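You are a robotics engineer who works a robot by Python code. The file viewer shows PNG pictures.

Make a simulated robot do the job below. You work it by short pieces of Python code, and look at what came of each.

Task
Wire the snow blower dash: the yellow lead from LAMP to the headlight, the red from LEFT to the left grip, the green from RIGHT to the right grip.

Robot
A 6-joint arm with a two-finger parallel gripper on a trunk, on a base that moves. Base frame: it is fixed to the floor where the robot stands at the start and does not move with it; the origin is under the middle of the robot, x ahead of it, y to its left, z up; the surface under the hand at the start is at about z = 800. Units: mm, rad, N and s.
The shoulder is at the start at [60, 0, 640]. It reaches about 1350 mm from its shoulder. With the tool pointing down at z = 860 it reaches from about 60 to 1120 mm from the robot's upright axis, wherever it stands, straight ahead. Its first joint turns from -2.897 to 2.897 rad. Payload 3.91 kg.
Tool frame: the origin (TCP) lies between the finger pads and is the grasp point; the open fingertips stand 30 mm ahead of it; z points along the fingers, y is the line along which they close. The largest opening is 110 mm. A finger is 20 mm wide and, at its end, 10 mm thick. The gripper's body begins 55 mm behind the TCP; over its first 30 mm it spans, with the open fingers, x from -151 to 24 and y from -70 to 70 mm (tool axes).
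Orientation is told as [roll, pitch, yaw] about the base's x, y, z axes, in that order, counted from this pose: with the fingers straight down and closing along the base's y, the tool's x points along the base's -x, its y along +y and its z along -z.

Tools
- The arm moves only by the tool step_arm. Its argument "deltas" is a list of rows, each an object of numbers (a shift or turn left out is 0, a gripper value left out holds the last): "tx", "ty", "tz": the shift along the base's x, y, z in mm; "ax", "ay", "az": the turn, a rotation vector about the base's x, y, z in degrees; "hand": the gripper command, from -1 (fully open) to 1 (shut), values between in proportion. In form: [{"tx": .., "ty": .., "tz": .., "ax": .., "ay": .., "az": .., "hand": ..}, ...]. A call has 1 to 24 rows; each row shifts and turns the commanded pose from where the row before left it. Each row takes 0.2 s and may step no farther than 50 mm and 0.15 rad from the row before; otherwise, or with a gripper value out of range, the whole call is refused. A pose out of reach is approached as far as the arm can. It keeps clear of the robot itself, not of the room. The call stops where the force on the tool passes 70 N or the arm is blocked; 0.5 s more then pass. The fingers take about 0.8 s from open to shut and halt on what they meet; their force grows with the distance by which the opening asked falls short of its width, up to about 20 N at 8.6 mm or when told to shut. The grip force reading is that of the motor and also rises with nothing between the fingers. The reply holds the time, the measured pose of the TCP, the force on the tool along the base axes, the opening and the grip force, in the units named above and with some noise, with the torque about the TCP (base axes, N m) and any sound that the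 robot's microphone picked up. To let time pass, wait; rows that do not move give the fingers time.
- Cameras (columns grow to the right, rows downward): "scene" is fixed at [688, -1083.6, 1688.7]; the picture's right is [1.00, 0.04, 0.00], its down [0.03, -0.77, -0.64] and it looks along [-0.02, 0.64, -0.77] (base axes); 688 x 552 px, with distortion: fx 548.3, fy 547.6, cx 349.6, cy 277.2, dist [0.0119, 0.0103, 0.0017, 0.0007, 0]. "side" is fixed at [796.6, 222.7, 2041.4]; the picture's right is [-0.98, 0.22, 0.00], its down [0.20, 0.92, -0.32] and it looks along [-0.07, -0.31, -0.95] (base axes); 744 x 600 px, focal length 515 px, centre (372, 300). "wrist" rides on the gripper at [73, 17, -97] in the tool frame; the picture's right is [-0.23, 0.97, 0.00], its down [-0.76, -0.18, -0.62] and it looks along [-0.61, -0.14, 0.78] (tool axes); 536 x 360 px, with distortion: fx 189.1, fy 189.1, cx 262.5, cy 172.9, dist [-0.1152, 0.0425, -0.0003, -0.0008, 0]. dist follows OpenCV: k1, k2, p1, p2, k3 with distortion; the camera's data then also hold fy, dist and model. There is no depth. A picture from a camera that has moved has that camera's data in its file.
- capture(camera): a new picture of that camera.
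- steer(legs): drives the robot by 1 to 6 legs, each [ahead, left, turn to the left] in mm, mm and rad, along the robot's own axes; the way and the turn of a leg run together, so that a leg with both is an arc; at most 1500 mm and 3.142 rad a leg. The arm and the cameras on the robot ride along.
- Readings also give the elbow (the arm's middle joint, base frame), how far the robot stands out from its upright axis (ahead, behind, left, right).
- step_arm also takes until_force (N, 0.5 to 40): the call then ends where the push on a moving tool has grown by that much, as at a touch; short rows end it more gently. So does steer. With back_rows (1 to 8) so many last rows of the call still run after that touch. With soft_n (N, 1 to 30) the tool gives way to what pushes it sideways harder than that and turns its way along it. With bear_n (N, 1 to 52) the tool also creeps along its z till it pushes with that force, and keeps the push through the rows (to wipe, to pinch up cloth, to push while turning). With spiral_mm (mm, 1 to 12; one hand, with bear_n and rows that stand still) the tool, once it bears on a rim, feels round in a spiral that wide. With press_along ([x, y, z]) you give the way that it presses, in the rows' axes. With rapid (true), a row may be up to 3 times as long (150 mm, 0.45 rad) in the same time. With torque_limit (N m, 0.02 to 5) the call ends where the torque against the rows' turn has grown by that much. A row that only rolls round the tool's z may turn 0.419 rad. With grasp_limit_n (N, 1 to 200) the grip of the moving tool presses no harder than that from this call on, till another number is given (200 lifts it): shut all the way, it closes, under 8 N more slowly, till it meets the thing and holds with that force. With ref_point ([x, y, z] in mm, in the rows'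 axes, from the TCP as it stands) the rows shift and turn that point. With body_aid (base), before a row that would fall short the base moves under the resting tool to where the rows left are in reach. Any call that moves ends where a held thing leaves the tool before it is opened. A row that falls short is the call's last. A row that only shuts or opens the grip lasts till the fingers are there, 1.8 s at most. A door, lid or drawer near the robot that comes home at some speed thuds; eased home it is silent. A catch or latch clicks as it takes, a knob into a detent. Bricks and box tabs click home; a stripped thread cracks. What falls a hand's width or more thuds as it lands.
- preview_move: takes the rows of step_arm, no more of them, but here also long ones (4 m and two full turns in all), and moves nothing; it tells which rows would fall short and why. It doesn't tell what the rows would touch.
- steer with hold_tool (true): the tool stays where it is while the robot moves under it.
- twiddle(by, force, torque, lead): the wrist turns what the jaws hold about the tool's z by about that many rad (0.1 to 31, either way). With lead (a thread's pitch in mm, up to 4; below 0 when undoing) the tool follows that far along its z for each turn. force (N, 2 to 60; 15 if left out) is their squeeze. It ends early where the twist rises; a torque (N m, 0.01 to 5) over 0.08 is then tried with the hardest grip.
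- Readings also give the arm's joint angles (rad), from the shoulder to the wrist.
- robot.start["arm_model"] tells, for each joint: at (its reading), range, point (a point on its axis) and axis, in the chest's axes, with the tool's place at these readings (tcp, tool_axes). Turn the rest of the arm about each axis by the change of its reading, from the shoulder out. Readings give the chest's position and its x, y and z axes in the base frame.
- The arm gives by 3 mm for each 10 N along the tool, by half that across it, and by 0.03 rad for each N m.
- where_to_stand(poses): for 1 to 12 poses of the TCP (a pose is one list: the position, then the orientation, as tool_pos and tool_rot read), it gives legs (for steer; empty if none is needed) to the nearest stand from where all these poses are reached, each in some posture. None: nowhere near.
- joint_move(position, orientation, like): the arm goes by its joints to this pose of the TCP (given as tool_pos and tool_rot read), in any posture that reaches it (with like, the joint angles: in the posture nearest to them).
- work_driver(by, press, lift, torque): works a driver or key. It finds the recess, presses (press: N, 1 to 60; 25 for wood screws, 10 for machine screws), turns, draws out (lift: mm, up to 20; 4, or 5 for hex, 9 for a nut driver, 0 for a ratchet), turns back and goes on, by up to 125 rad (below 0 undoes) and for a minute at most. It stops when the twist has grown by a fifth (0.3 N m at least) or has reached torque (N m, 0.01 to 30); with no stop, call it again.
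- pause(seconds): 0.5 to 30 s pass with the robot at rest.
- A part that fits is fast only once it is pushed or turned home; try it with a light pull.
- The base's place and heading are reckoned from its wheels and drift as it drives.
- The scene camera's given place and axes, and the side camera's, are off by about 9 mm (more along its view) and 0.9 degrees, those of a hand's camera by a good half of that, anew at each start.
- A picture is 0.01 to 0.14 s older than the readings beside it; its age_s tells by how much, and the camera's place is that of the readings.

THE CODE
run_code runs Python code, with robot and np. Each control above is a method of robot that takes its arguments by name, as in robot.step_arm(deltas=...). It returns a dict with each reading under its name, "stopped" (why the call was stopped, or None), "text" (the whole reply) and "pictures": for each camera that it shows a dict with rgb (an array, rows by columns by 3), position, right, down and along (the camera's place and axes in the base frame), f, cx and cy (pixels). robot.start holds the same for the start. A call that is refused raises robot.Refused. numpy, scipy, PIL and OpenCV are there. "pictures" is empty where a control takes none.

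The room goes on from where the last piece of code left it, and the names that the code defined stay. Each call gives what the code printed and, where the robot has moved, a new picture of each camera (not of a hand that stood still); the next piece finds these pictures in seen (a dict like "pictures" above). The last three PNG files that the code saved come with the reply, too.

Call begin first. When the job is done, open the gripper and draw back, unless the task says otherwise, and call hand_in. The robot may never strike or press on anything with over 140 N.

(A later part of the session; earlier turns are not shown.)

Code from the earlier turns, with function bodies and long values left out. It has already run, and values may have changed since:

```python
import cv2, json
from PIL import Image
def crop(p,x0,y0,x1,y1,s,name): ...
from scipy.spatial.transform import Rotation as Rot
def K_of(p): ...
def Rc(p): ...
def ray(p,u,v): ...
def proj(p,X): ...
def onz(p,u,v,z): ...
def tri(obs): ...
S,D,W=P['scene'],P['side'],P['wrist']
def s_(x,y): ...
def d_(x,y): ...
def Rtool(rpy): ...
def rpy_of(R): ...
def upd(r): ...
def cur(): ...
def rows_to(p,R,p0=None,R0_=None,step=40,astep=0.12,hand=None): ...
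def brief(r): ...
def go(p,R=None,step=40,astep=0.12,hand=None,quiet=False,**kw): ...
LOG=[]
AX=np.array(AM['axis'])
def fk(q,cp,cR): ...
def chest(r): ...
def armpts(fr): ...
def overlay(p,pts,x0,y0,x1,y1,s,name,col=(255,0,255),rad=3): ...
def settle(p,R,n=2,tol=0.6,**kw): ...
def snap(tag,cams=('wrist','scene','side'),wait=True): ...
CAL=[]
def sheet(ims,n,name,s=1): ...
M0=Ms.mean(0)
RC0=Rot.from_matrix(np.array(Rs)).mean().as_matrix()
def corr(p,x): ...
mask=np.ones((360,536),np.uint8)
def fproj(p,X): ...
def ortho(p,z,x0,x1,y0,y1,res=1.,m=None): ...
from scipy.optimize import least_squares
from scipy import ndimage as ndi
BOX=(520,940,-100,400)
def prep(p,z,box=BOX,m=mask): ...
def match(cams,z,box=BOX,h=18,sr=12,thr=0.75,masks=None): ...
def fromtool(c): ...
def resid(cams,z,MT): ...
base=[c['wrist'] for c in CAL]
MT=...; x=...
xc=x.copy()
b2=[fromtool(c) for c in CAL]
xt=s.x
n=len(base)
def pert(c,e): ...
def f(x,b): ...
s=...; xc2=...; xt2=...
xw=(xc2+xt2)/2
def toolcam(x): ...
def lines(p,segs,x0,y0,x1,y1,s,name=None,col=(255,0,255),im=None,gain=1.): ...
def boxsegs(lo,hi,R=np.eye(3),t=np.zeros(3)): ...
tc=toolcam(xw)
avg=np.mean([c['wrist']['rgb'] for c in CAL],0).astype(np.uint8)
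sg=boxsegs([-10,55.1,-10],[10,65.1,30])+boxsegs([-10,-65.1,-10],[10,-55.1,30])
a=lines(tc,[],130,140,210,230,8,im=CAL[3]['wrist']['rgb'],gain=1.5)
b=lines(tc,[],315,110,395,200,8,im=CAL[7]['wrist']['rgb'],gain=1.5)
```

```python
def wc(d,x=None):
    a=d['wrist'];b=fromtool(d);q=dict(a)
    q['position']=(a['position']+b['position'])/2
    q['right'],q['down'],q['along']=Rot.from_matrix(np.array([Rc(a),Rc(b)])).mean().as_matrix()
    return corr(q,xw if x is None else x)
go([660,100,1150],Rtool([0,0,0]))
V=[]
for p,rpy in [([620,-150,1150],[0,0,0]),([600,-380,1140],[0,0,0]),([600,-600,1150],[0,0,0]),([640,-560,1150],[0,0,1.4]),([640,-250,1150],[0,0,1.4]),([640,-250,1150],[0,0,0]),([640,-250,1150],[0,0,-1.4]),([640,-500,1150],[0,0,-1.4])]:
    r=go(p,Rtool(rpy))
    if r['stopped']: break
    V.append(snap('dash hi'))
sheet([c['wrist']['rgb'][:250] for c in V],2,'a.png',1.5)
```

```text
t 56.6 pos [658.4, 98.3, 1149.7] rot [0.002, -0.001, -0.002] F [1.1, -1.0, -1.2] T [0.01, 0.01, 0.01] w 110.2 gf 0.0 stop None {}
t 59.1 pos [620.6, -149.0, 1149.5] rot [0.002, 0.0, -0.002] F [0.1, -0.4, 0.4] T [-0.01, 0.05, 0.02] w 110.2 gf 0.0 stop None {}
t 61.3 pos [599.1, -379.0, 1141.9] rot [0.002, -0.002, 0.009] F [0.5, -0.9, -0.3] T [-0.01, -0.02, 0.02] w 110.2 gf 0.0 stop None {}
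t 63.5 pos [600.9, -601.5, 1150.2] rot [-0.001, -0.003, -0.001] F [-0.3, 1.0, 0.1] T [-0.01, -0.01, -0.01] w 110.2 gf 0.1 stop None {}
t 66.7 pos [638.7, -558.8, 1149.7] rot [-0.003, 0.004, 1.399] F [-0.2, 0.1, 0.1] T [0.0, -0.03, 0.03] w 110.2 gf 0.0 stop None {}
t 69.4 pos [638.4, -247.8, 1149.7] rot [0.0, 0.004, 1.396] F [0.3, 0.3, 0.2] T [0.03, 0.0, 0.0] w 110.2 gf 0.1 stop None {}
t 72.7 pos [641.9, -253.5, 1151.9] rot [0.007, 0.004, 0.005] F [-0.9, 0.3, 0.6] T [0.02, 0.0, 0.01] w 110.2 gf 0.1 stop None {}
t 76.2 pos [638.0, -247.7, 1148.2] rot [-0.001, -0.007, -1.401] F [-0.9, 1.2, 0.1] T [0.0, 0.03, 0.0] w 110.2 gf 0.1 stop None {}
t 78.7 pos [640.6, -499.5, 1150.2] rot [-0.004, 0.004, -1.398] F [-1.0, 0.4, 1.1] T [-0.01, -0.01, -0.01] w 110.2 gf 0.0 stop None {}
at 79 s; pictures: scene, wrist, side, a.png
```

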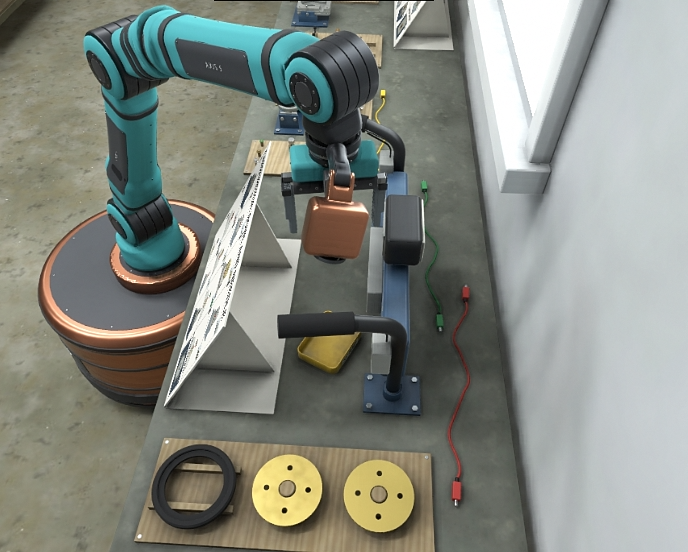

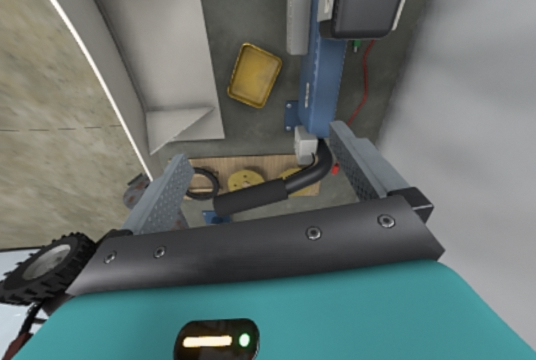

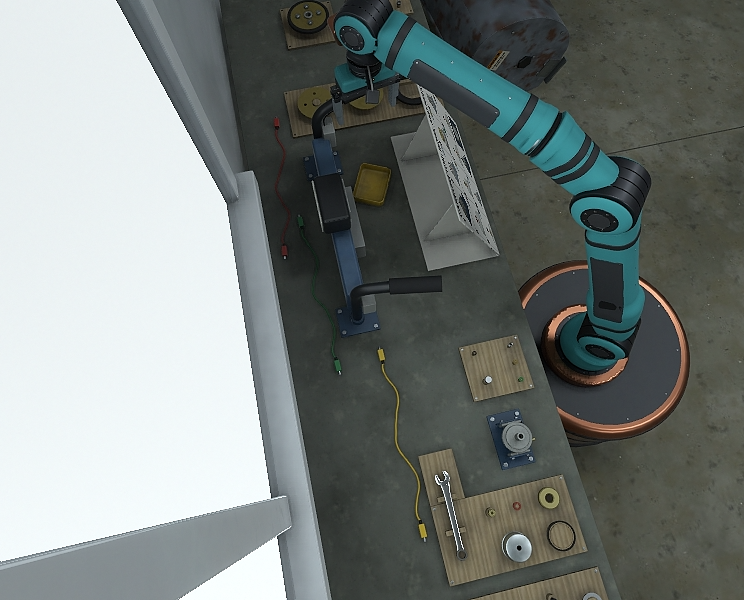

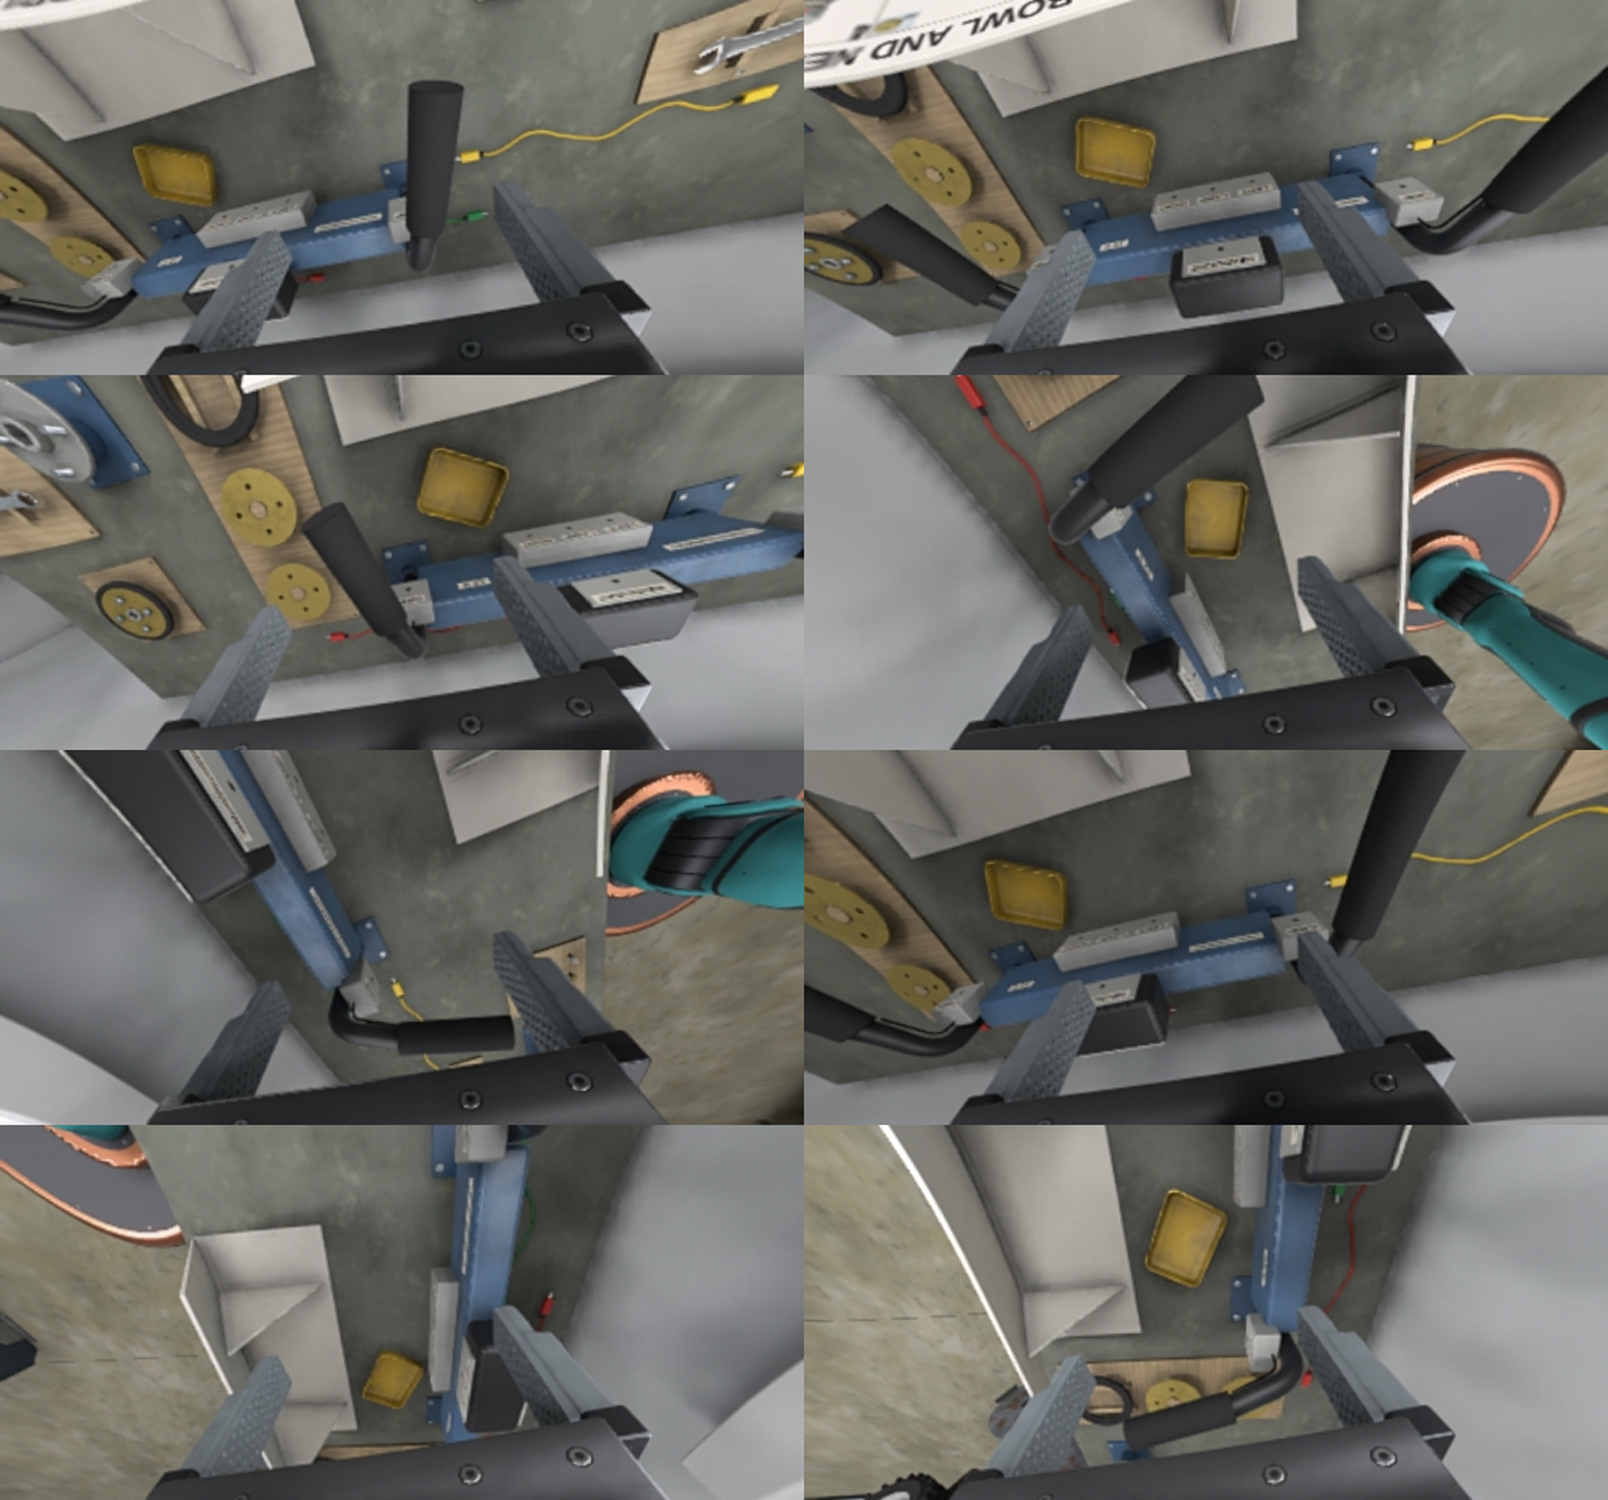

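```python
VC=[wc(d) for d in V]
def sh(i,X,Y): return (VC[i],(X+.5-(i%2)*804)/1.5-.5,(Y+.5-(i//2)*375)/1.5-.5)
G={'ptop+':[sh(4,603,876),sh(6,182,1298),sh(3,1404,633)],
'ptop-':[sh(2,244,392),sh(7,1030,1398)],
'pbase+':[sh(0,314,65),sh(1,1297,39),sh(4,458,843),sh(5,1190,776),sh(6,320,1225)],
'pbase-':[sh(0,68,141),sh(1,1001,116),sh(2,344,446),sh(5,911,858),sh(6,357,1430),sh(7,1141,1333)],
'pfront+':[sh(6,191,1237)],
'boltLf+':[sh(1,1372,151),sh(2,730,485),sh(4,383,954),sh(5,1290,888)],
'boltLf-':[sh(1,1339,159),sh(2,683,496),sh(4,368,926),sh(5,1254,894),sh(6,440,1167)],
'boltRf+':[sh(1,1095,204),sh(2,422,547),sh(0,178,223),sh(7,1238,1284)],
'boltRf-':[sh(1,1069,209),sh(2,389,553),sh(0,155,227),sh(7,1238,1314)],
'yel-':[sh(0,471,157),sh(1,1423,145),sh(4,398,991)],
'rednear':[sh(3,1113,637),sh(6,547,1305),sh(0,316,278)],
'redfar':[sh(2,339,636),sh(7,1307,1379),sh(3,969,393)],
'gripL':[sh(0,436,88),sh(4,514,1033)],
'gripR':[sh(1,868,220),sh(2,324,514),sh(7,1130,1432)],
'boxT+':[sh(1,1279,185),sh(2,652,526),sh(6,434,1270),sh(5,1178,921)],
'boxT-':[sh(1,1152,208),sh(2,513,549),sh(7,1233,1205)],
}
GX={}
for k,o in G.items():
    if len(o)>1: GX[k],e=tri(o); print(k,GX[k].round(1),e)
def zooms(cams,X,h=14,s=10,gain=1.2):
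    out=[]
    for p in cams:
        u,v=fproj(p,np.array(X,float)); ui,vi=int(round(u)),int(round(v))
        im=cv2.copyMakeBorder(p['rgb'],60,60,60,60,cv2.BORDER_CONSTANT)
        if not(-30<ui<im.shape[1]-90 and -30<vi<im.shape[0]-90): out.append(np.zeros(((2*h+1)*s,(2*h+1)*s,3),np.uint8)); continue
        c=cv2.resize(im[vi+60-h:vi+61+h,ui+60-h:ui+61+h],None,fx=s,fy=s,interpolation=cv2.INTER_CUBIC); c=np.clip(c*float(gain),0,255).astype(np.uint8)
        a,b=int(round((u-ui+h+.5)*s-.5)),int(round((v-vi+h+.5)*s-.5))
        for d0,d1 in ((-14,-5),(5,14)): cv2.line(c,(a+d0,b),(a+d1,b),(255,0,255),1); cv2.line(c,(a,b+d0),(a,b+d1),(255,0,255),1)
        cv2.putText(c,f'{ui-h},{vi-h}',(2,12),0,0.45,(0,255,255),1); out.append(c)
    return out
crop(S,260,290,500,520,5,'a.png'); crop(D,270,230,510,390,5,'b.png')
```

```text
ptop+ [ 424.8 -241.4  953.8] [60.9, 27.1, 44.2]
ptop- [ 480.4 -632.5 1034.3] [32.3, 32.3]
pbase+ [ 543.2 -231.6  805.5] [0.9, 1.1, 2.7, 1.8, 0.1]
pbase- [ 540.5 -651.2  801.6] [5.0, 0.8, 2.2, 0.4, 2.5, 3.1]
boltLf+ [ 708.2 -117.9  809.5] [2.4, 0.2, 2.6, 1.6]
boltLf- [ 708.5 -172.3  809.8] [2.9, 1.4, 1.3, 1.0, 0.6]
boltRf+ [ 705.6 -573.6  806.6] [1.4, 0.8, 2.1, 1.6]
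boltRf- [ 705.4 -626.9  802.5] [2.3, 0.2, 1.5, 1.6]
yel- [712.3 -40.2 812.5] [0.6, 2.2, 2.3]
rednear [ 893.9 -368.2  808. ] [0.5, 1.2, 1.2]
redfar [ 843.2 -761.1  814.6] [1.4, 0.9, 0.5]
gripL [ 572.2 -107.1 1056.4] [2.3, 2.3]
gripR [ 571.5 -635.3 1051.7] [2.1, 1.3, 1.1]
boxT+ [ 695.5 -281.9  895.9] [4.3, 6.4, 5.4, 1.8]
boxT- [ 690.7 -457.4  898.3] [2.5, 5.6, 4.3]
at 79 s; pictures: a.png, b.png
```

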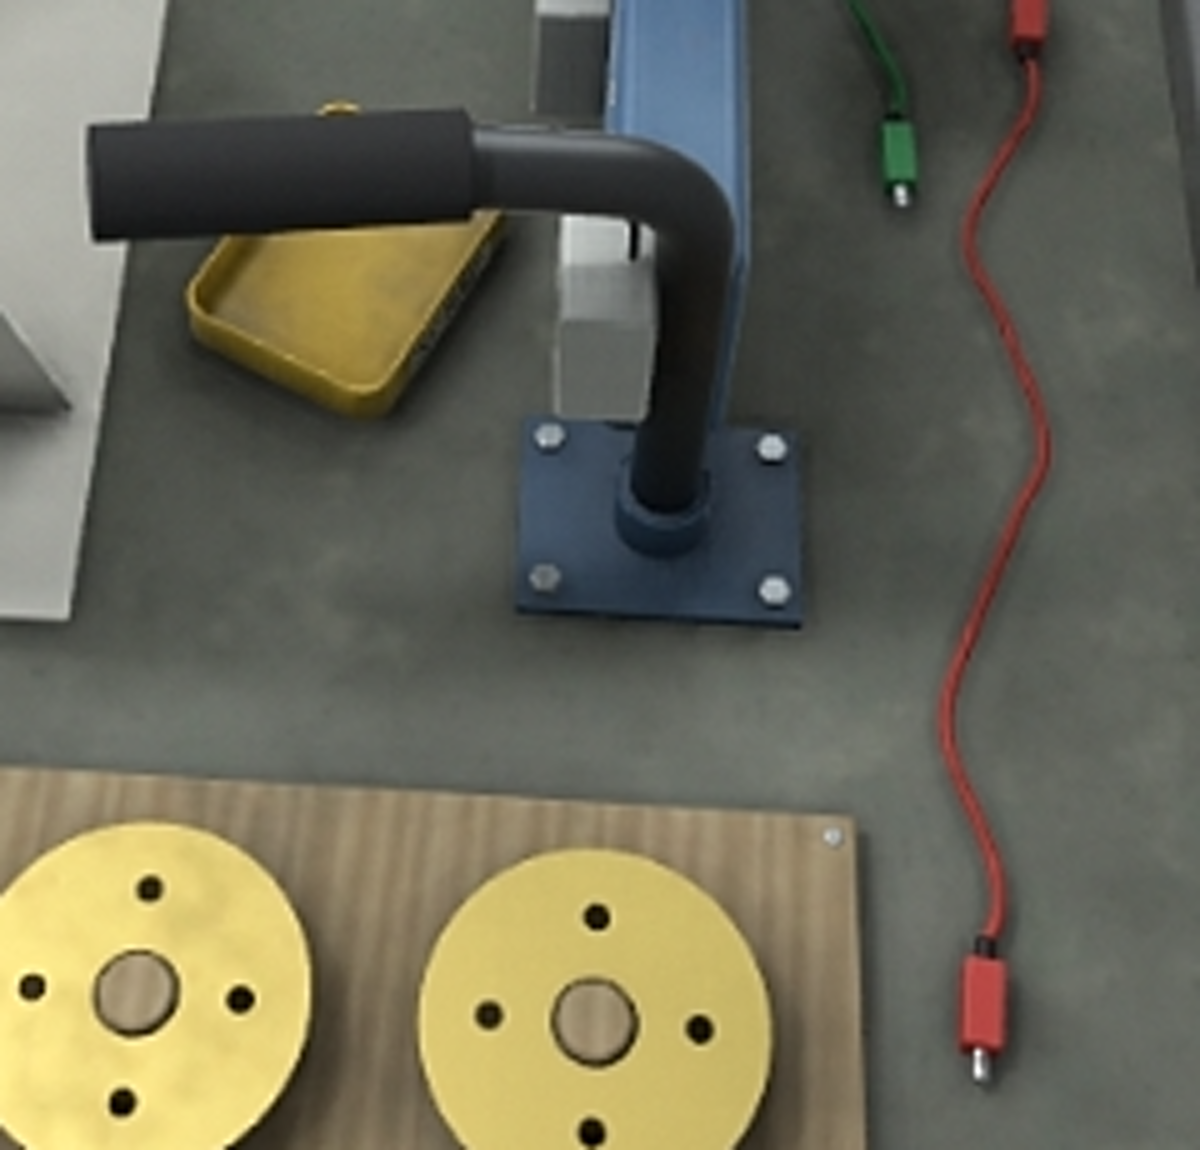

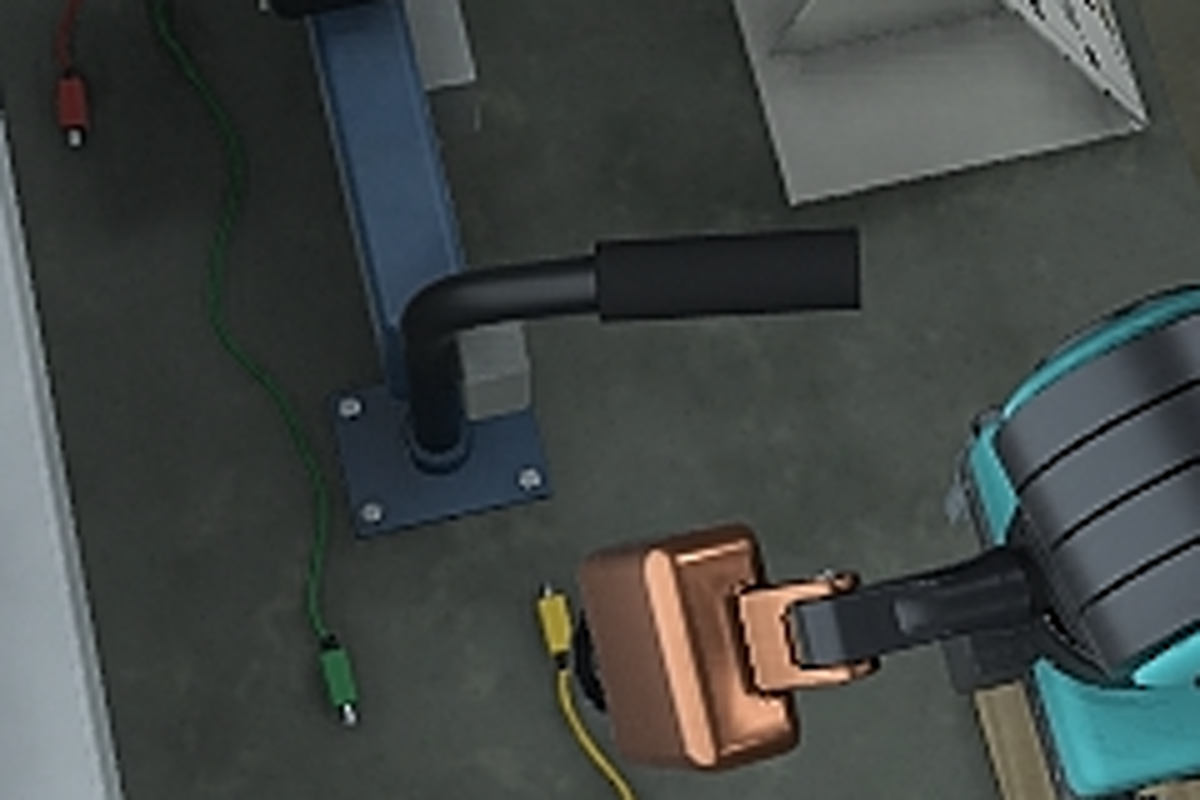

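```python
def s5(x,y): return (260+x/5-.4,290+y/5-.4)
def d5(x,y): return (270+x/5-.4,230+y/5-.4)
def s3(x,y): return (260+x/3-.33,70+y/3-.33)
def d3(x,y): return (250+x/3-.33,60+y/3-.33)
OS={'boltRf+':s5(549,436),'boltRf-':s5(544,577),'boltRb+':s5(771,447),'boltRb-':s5(773,591),'pbase-':s5(70,620),'pbase+':(150+454/3-.33,120+358/3-.33),'gripR':s5(92,183),'redfar':s5(983,1008),'rednear':s3(617,667),'boltLf+':s3(351,407),'boltLf-':s3(349,457),'yel-':s3(356,345),'gripL':s3(166,122),'ptop+':(150+362/3-.33,120+62/3-.33),'ptop-':(150+227/3-.33,120+620/3-.33),'grn+':s3(492,348),'grn-':s5(899,152),'sill':(440+400/6-.4,100+420/6-.4)}
OD={'boltLf+':d5(529,479),'pbase+':d5(791,205),'pfront+':d5(1146,126),'gripL':d5(859,269),'yel-':d5(554,624),'rednear':d5(72,99),'redfar':d3(80,188),'boltRb-':d3(171,296),'boltRb+':d3(181,347),'boltRf-':d3(256,281),'boltRf+':d3(268,332),'pbase-':d3(423,230),'gripR':d3(400,57),'ptop-':d3(486,15),'ptop+':d3(628,485),'grn+':d5(338,676),'grn-':d3(152,485),'sill':(190+376/6-.4,130+245/6-.4)}
G['ptop+']=[sh(4,603,876),sh(3,1404,633)];G['ptop-']=[sh(2,244,392)];G['grn+']=[sh(0,475,216)]
del G['boxT+'],G['boxT-']
names=sorted(set(G)|set(OS)|set(OD))
def allobs(k,Sx,Dx): return G.get(k,[])+([(Sx,*OS[k])] if k in OS else [])+([(Dx,*OD[k])] if k in OD else [])
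X0=np.array([tri(allobs(k,S,D))[0] for k in names])
def f(x):
    Sx,Dx=corr(S,x[:6]),corr(D,x[6:12]);X=x[12:].reshape(-1,3);o=[]
    for k,Xk in zip(names,X):
        for p,u,v in allobs(k,Sx,Dx): o+=list((fproj(p,Xk)-[u,v])/0.6)
    return np.r_[o,x[:12]/([7,7,12,.012,.012,.012]*2)]
s=least_squares(f,np.r_[np.zeros(12),X0.ravel()],loss='soft_l1',x_scale=np.r_[[1,1,1,.002,.002,.002]*2,np.ones(X0.size)])
xs_,xd_=s.x[:6],s.x[6:12];print(xs_,xd_);Sx,Dx=corr(S,xs_),corr(D,xd_)
for k in names: X,e=tri(allobs(k,Sx,Dx)); GX[k]=X; print(k,X.round(1),e)
def sc(d): return corr(d['scene'],xs_)
def sd(d): return corr(d['side'],xd_)
```

```text
[ 3.684 -4.06   7.847 -0.009  0.006  0.016] [ 0.011 -3.629  4.511  0.003 -0.004 -0.005]
boltLf+ [ 708.4 -117.1  808.8] [2.9, 0.2, 2.4, 1.5, 0.9, 1.1]
boltLf- [ 708.5 -172.3  809.6] [3.0, 1.3, 1.3, 0.9, 0.6, 0.2]
boltRb+ [ 786.3 -572.2  807.5] [0.6, 0.6]
boltRb- [ 785.6 -628.3  806.4] [0.4, 0.4]
boltRf+ [ 705.6 -572.8  806.9] [1.5, 0.2, 2.0, 2.2, 0.8, 1.9]
boltRf- [ 705.3 -626.7  803.7] [2.9, 0.6, 0.8, 1.5, 0.5, 1.8]
gripL [ 572.8 -106.5 1053.5] [1.9, 3.3, 1.2, 1.1]
gripR [ 571.4 -636.9 1050. ] [2.5, 0.6, 1.7, 1.1, 0.4]
grn+ [820.5 -40.1 810.2] [0.2, 0.5, 0.7]
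grn- [ 838.2 -439.2  809.1] [0.4, 0.4]
pbase+ [ 543.1 -231.4  804.3] [0.4, 1.3, 2.7, 2.0, 0.4, 0.2, 1.1]
pbase- [ 540.7 -650.9  801.8] [4.9, 0.9, 2.0, 0.5, 2.6, 3.3, 0.9, 0.5]
pfront+ [ 353.4 -229.8  810.3] [0.3, 0.3]
ptop+ [ 475.5 -250.2 1017. ] [39.2, 93.0, 56.1, 13.5]
ptop- [ 500.3 -650.8 1062.4] [0.5, 0.6, 1.0]
redfar [ 848.2 -765.7  805.8] [2.0, 2.8, 1.3, 1.3, 0.5]
rednear [ 893.7 -367.8  809.4] [1.4, 1.4, 1.1, 1.9, 0.6]
sill [ 899.6 -391.7 1145.6] [0.0, 0.0]
yel- [712.2 -40.7 811.3] [1.4, 1.6, 3.0, 2.6, 0.9]
at 79 s; pictures: none, as the robot has not moved
```

```python
G['ptop+']=[sh(4,603,876)]
X0=np.array([tri(allobs(k,S,D))[0] for k in names])
s=least_squares(f,np.r_[np.zeros(12),X0.ravel()],loss='soft_l1',x_scale=np.r_[[1,1,1,.002,.002,.002]*2,np.ones(X0.size)])
xs_,xd_=s.x[:6],s.x[6:12];print(xs_,xd_);Sx,Dx=corr(S,xs_),corr(D,xd_)
for k in ['ptop+','ptop-','sill','gripL','gripR']: X,e=tri(allobs(k,Sx,Dx)); GX[k]=X; print(k,X.round(1),e)
# rectify onto the dash front plane
def orthox(p,x,y0,y1,z0,z1,res=0.5,m=None):
    ys=np.arange(y1,y0,-res);zs=np.arange(z1,z0,-res)
    Z,Y=np.meshgrid(zs,ys,indexing='ij'); uv=fproj(p,np.stack([np.full_like(Y,x),Y,Z],-1)).astype(np.float32)
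    return cv2.remap(p['rgb'],uv[...,0],uv[...,1],cv2.INTER_CUBIC)
crop(V[1]['wrist'],140,100,440,220,5,'a.png')
crop(V[2]['wrist'],230,80,500,190,5,'b.png')
crop(V[7]['scene'],260,0,440,290,4,'c.png')
```

```text
[ 5.258 -5.488  6.22  -0.008  0.008  0.015] [-0.956 -6.347  2.976  0.005 -0.005 -0.005]
ptop+ [ 501.8 -230.  1066.6] [2.4, 0.1, 2.3]
ptop- [ 500.5 -650.5 1063.3] [0.4, 0.5, 0.9]
sill [ 900.  -392.  1146.6] [0.3, 0.3]
gripL [ 572.9 -106.8 1054.4] [1.8, 3.2, 1.0, 1.1]
gripR [ 571.5 -636.6 1050.4] [2.4, 0.7, 1.6, 0.9, 0.5]
at 79 s; pictures: a.png, b.png, c.png
```

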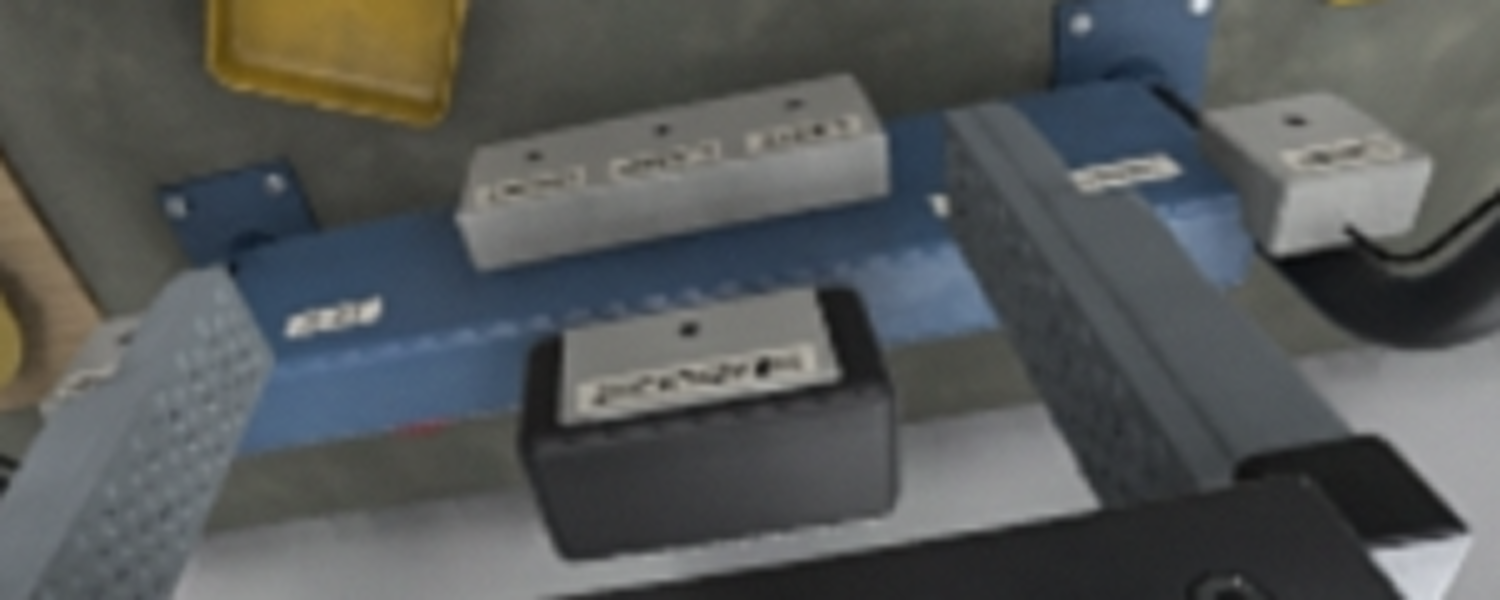

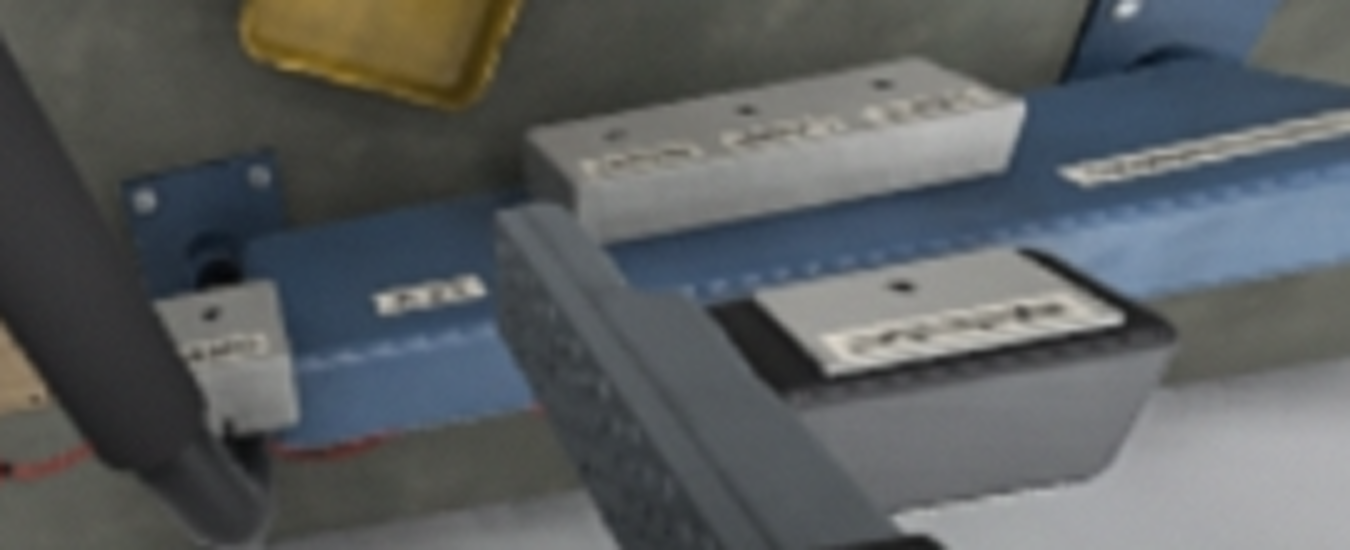

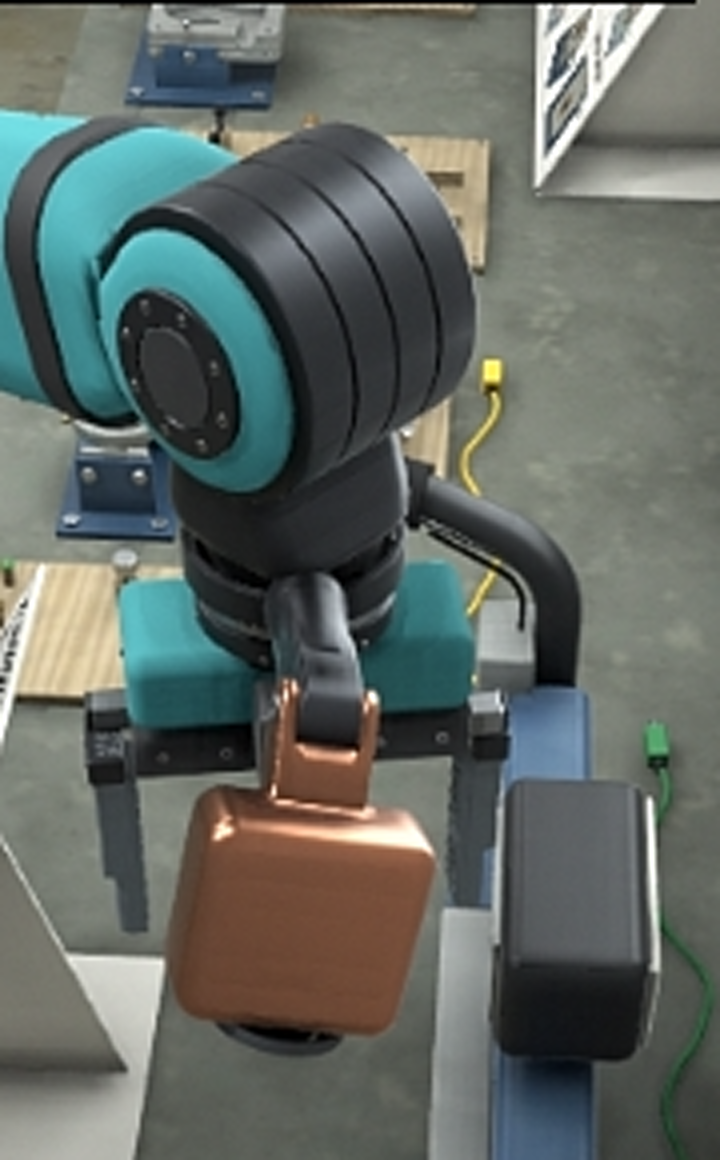

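```python
def a_(x,y): return (VC[1],140+x/5-.4,100+y/5-.4)
def b_(x,y): return (VC[2],230+x/5-.4,80+y/5-.4)
O={'LEFT':[a_(795,104),b_(881,85)],'LAMP':[a_(661,130),b_(745,109)],'RIGHT':[a_(534,156),b_(616,134)],'HEAD':[a_(688,329),b_(902,286)],'GR':[a_(124,340),b_(211,314)],'GL':[a_(1295,120),sh(5,1297,919),(wc(LOG[1]) if False else corr(LOG[1]['wrist'],xw),352/4-.37,60+451/4-.37)],
'box top front +':[a_(887,130),b_(1024,100)],'box top front -':[a_(456,211),b_(577,183)],'box bot front +':[a_(851,73),b_(915,56)],'box bot front -':[a_(472,146),b_(528,130)],'box top back +':[a_(890,193),b_(1012,171)],
'plate top -':[a_(559,423),b_(825,377)],'plate top +':[a_(840,381),b_(1124,322)],'plate bot -':[a_(563,332),b_(755,295)],'plate bot +':[a_(816,287),b_(1019,249)],
'head top front+':[a_(890,380),b_(1175,335)],'head top back +':[a_(895,507),b_(1105,472)],
'dash top front -':[a_(272,362),b_(300,364)]}
for k,o in O.items(): X,e=tri(o); GX[k]=X; print(k,X.round(1),e)
# hand model overlay
def handsegs(p,R,w=110):
    sg=[]
    for lo,hi in HB(w): sg+=boxsegs(lo,hi,R,p)
    return sg
def HB(w): return [([-10,w/2,5],[10,w/2+10,30]),([-10,-w/2-10,5],[10,-w/2,30]),([-10,w/2,-45],[10,w/2+16,5]),([-10,-w/2-16,-45],[10,-w/2,5]),
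  ([-24,-70,-95],[24,70,-45]),([-46,-25,-95],[-24,25,-55]),([-152,-36,-110],[-108,36,-40]),([-115,-15,-140],[-30,15,-110]),([62,5,-125],[95,35,-90]),([-35,-35,-170],[35,35,-95]),([-48,-48,-253],[48,48,-157])]
ims=[]
for d in (V[1],V[5],V[7],V[3]):
    p=np.array(d['r']['tool_pos']);R=Rtool(d['r']['tool_rot']);c=sc(d);u,v=fproj(c,p+R@[-30,0,-90]).astype(int);v=max(v,110)
    ims.append(lines(c,handsegs(p,R),u-100,v-110,u+100,v+110,4))
sheet(ims,2,'a.png')
```

```text
LEFT [ 695.3 -316.5  866.8] [0.5, 0.5]
LAMP [ 694.2 -372.9  867.8] [0.2, 0.2]
RIGHT [ 693.1 -427.3  870.2] [0.4, 0.4]
HEAD [ 716.3 -373.2  979.8] [0.5, 0.5]
GR [ 704.4 -601.3  933. ] [0.2, 0.2]
GL [ 707.2 -144.2  932.4] [1.1, 1.1, 0.4]
box top front + [ 695.5 -287.5  905.3] [0.5, 0.5]
box top front - [ 693.  -456.8  907.2] [0.9, 0.9]
box bot front + [ 695.7 -288.5  844.4] [0.0, 0.0]
box bot front - [ 692.4 -456.9  848.9] [0.9, 0.9]
box top back + [ 719.6 -289.1  912.1] [1.1, 1.1]
plate top - [ 719.4 -417.2 1014. ] [1.2, 1.2]
plate top + [ 719.7 -329.1 1015. ] [0.2, 0.2]
plate bot - [ 716.2 -416.9  969. ] [0.8, 0.8]
plate bot + [ 716.6 -328.1  969.6] [1.1, 1.1]
head top front+ [ 725.4 -313.7 1015.1] [2.3, 2.3]
head top back + [ 778.4 -314.5 1018. ] [1.1, 1.1]
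dash top front - [ 757.8 -570.8  892.7] [2.0, 2.0]
at 79 s; pictures: a.png
```

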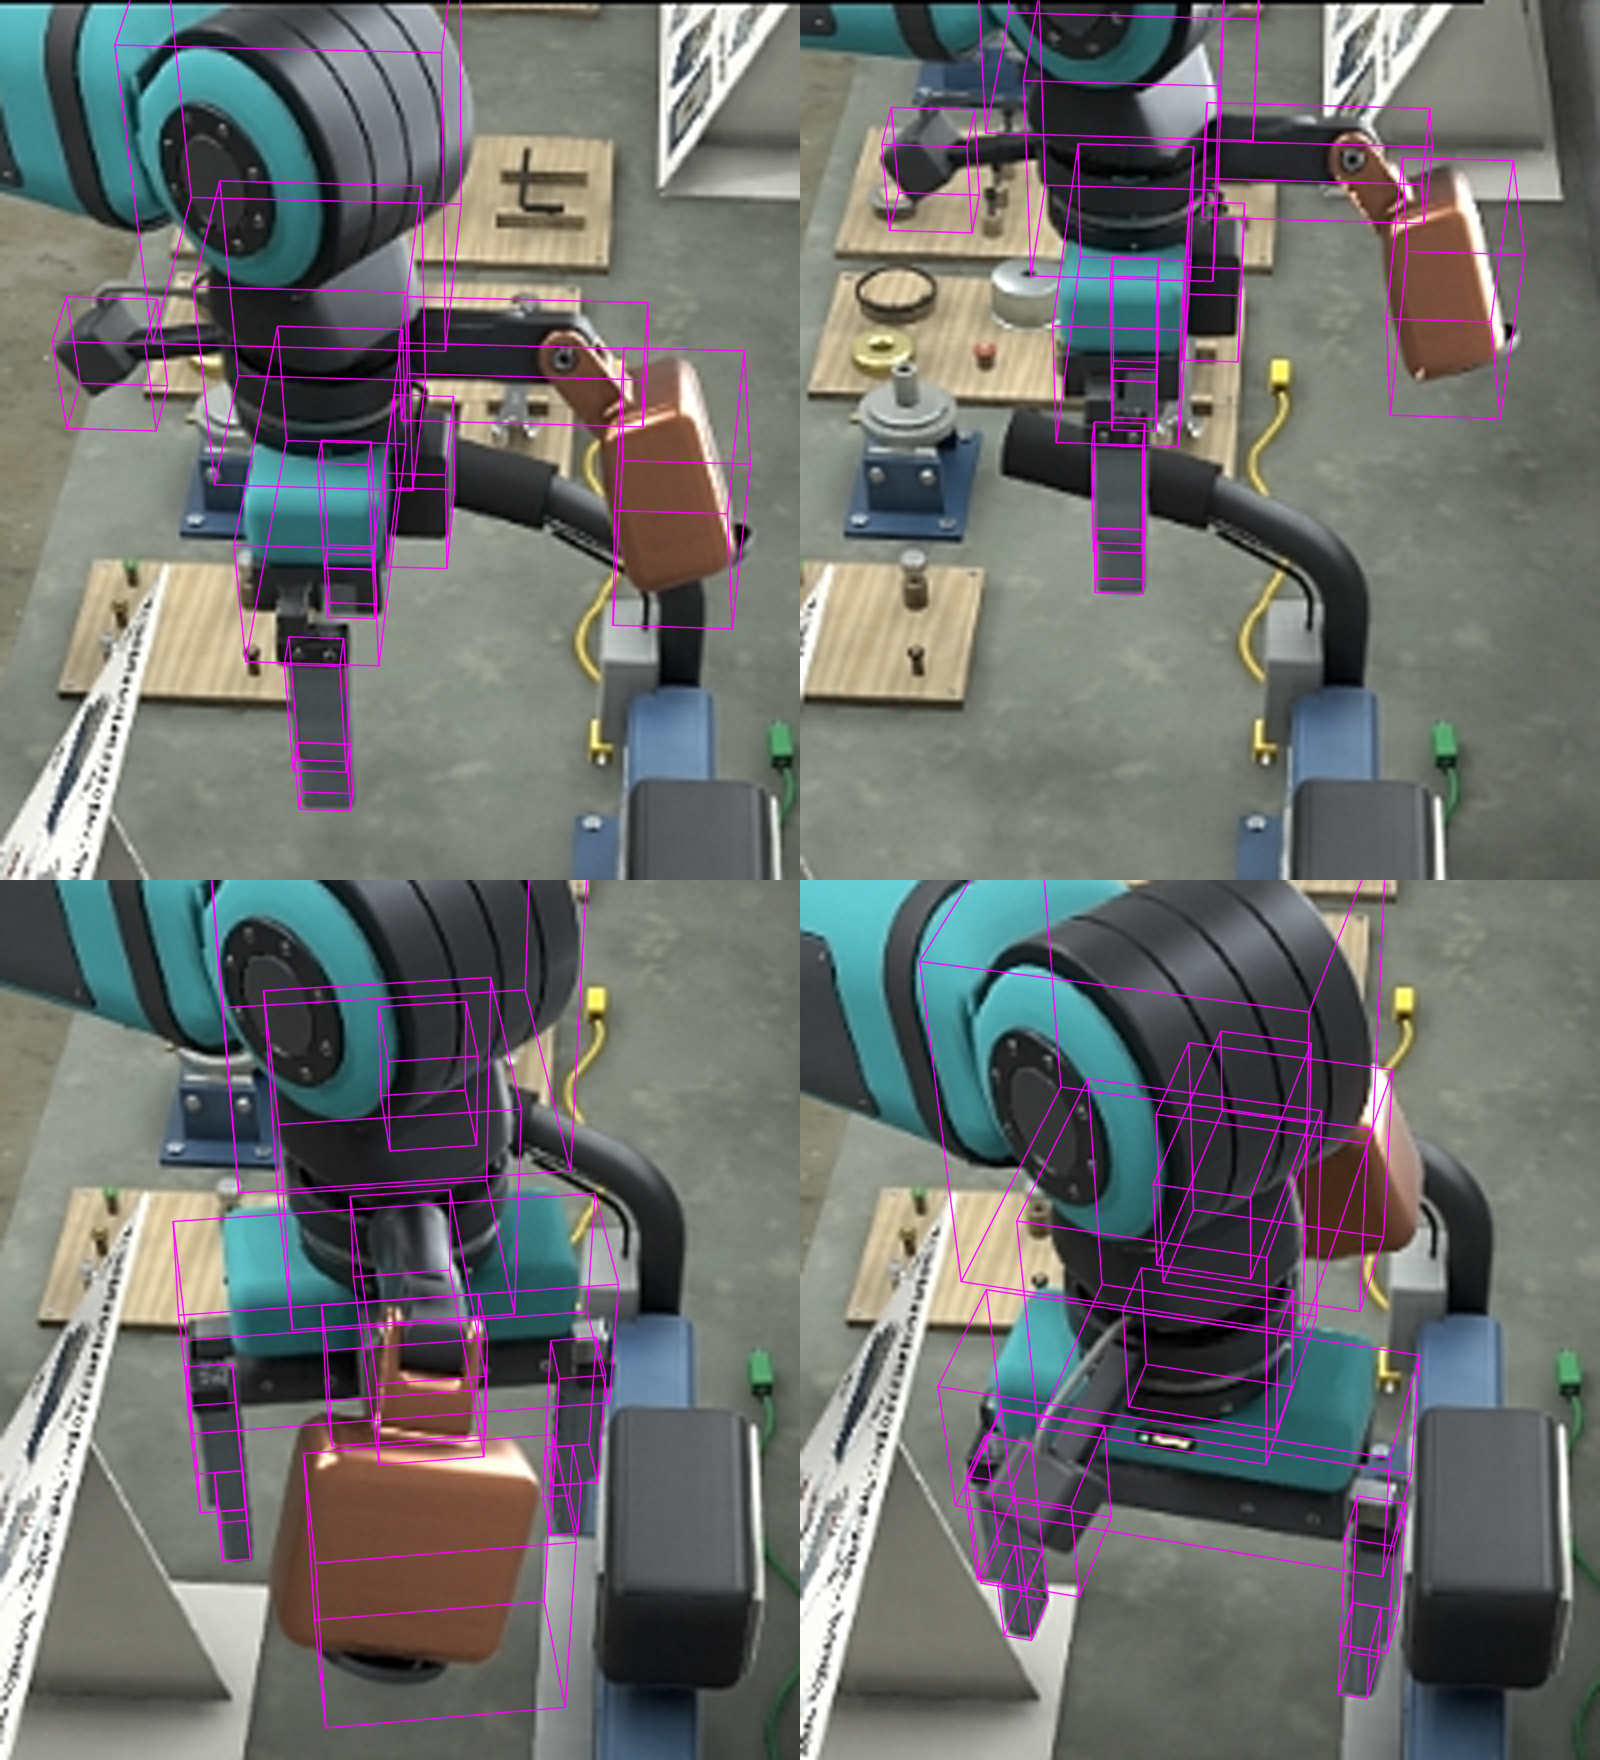

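```python
def sd_box(X,lo,hi):
    lo=np.array(lo,float);hi=np.array(hi,float);q=abs(X-(lo+hi)/2)-(hi-lo)/2
    return np.linalg.norm(np.maximum(q,0),axis=-1)+np.minimum(q.max(-1),0)
def sd_cap(X,a,b,r):
    a=np.array(a,float);b=np.array(b,float);t=np.clip((X-a)@(b-a)/((b-a)@(b-a)),0,1)
    return np.linalg.norm(X-a-t[...,None]*(b-a),axis=-1)-r
ZT=802.
pa=np.array([350,0,804.]);pb=np.array([502,0,1067.]);pu=(pb-pa)/np.linalg.norm(pb-pa);pn=np.array([pu[2],0,-pu[0]]);PL=np.linalg.norm(pb-pa)
def sd_poster(X):
    Y=np.stack([(X-pa)@pu,X[...,1],(X-pa)@pn],-1); return sd_box(Y,[0,-652,-2],[PL,-229,3])
def sd_gus(X,y):
    a=np.array([533,806.]);b=np.array([465,1000.]);n=np.array([b[1]-a[1],a[0]-b[0]]);n/=np.linalg.norm(n)
    d=np.maximum((X[...,[0,2]]-a)@n,-(X-pa)@pn); d=np.maximum(d,X[...,2]-1000)
    q=np.stack([d,abs(X[...,1]-y)-2],-1); return np.linalg.norm(np.maximum(q,0),axis=-1)+np.minimum(q.max(-1),0)
BOXES={'table':([325,-3000,700],[965,3000,ZT]),'wall':([975,-3000,0],[1200,3000,3000]),'sill':([898,-394,1085],[980,1500,1148]),'frame':([935,-365,1148],[980,1500,2500]),
'dash':([721,-590,826],[770,-156,957]),'box':([693,-458,845],[722,-287,909]),'head':([718,-434,955],[784,-312,1019]),
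'gboxL':([706,-167,910],[736,-121,968]),'gboxR':([704,-624,910],[734,-578,968]),'footL':([697,-183,800],[797,-107,812]),'footR':([695,-638,800],[796,-562,812]),
'pbase':([350,-652,800],[544,-230,806]),'tray':([570,-555,800],[675,-435,828]),'board':([335,-880,800],[812,-672,850]),
'board2':([365,-45,800],[520,120,850]),'carb':([395,150,800],[500,290,920]),'board3':([330,205,800],[693,520,850])}
CAPS={'postL':([746,-145,800],[746,-145,1000],12),'postR':([745,-600,800],[745,-600,1000],12),
'bendL':([746,-145,1000],[715,-139,1035],13),'bendR':([745,-600,1000],[714,-606,1033],13),'tubeL':([715,-139,1035],[670,-129,1041],13),'tubeR':([714,-606,1033],[668,-616,1039],13),
'gripL':([668,-129,1041],[578,-108,1053],17),'gripR':([666,-616,1039],[577,-636,1050],17)}
def envd(X):
    o={k:sd_box(X,*v) for k,v in BOXES.items()}; o.update({k:sd_cap(X,*v) for k,v in CAPS.items()})
    o['poster']=sd_poster(X); o['gus1']=sd_gus(X,-305); o['gus2']=sd_gus(X,-577); return o
def envsegs():
    sg=[]
    for k,v in BOXES.items():
        if k not in('table','wall'): sg+=boxsegs(*v)
    for k,(a,b,r) in CAPS.items(): sg.append((a,b))
    sg+=[([350,y,804],[502,y,1067]) for y in(-652,-229)]+[([502,-652,1067],[502,-229,1067])]+[([533,y,806],[465,y,1000]) for y in(-305,-577)]
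    return sg
def armsph(fr):
    A=armpts(fr);o=[];ax=fr[4][0]@AX[4]
    for t in np.arange(0,480,20): o.append((*(A['wr']-ax*t),56 if t==0 else (44 if t<100 else (42 if t<300 else 52))))
    a5=fr[5][0]@AX[5]
    for t in(-25,25): o.append((*(A['wr']+a5*t),50))
    for t in np.linspace(0,1,12): o.append((*(A['sh']*(1-t)+A['el']*t),70))
    return np.array(o)
def circles(c,p,Sp,x0,y0,s):
    for X in Sp:
        u,v=fproj(p,X[:3]);dd=np.linalg.norm(X[:3]-p['position']);cv2.circle(c,(int((u-x0)*s),int((v-y0)*s)),int(p['f']*X[3]/(Rc(p)[2]@(X[:3]-p['position']))*s),(255,255,0),1)
    return c
d=V[7];_,_,fr=fk(d['r']['joint angles'],*chest(d['r']))
Image.fromarray(circles(lines(sc(d),envsegs(),60,0,560,500,2.5),sc(d),armsph(fr),60,0,2.5)).save('a.png')
d=V[0];_,_,fr=fk(d['r']['joint angles'],*chest(d['r']))
Image.fromarray(circles(lines(sd(d),envsegs(),230,0,744,600,2.2,gain=1.4),sd(d),armsph(fr),230,0,2.2)).save('b.png')
sheet([lines(VC[i],envsegs(),0,0,536,250,1.5) for i in(0,1,2,3,4,5,6,7)],2,'c.png')
```

```text
at 79 s; pictures: a.png, b.png, c.png
```

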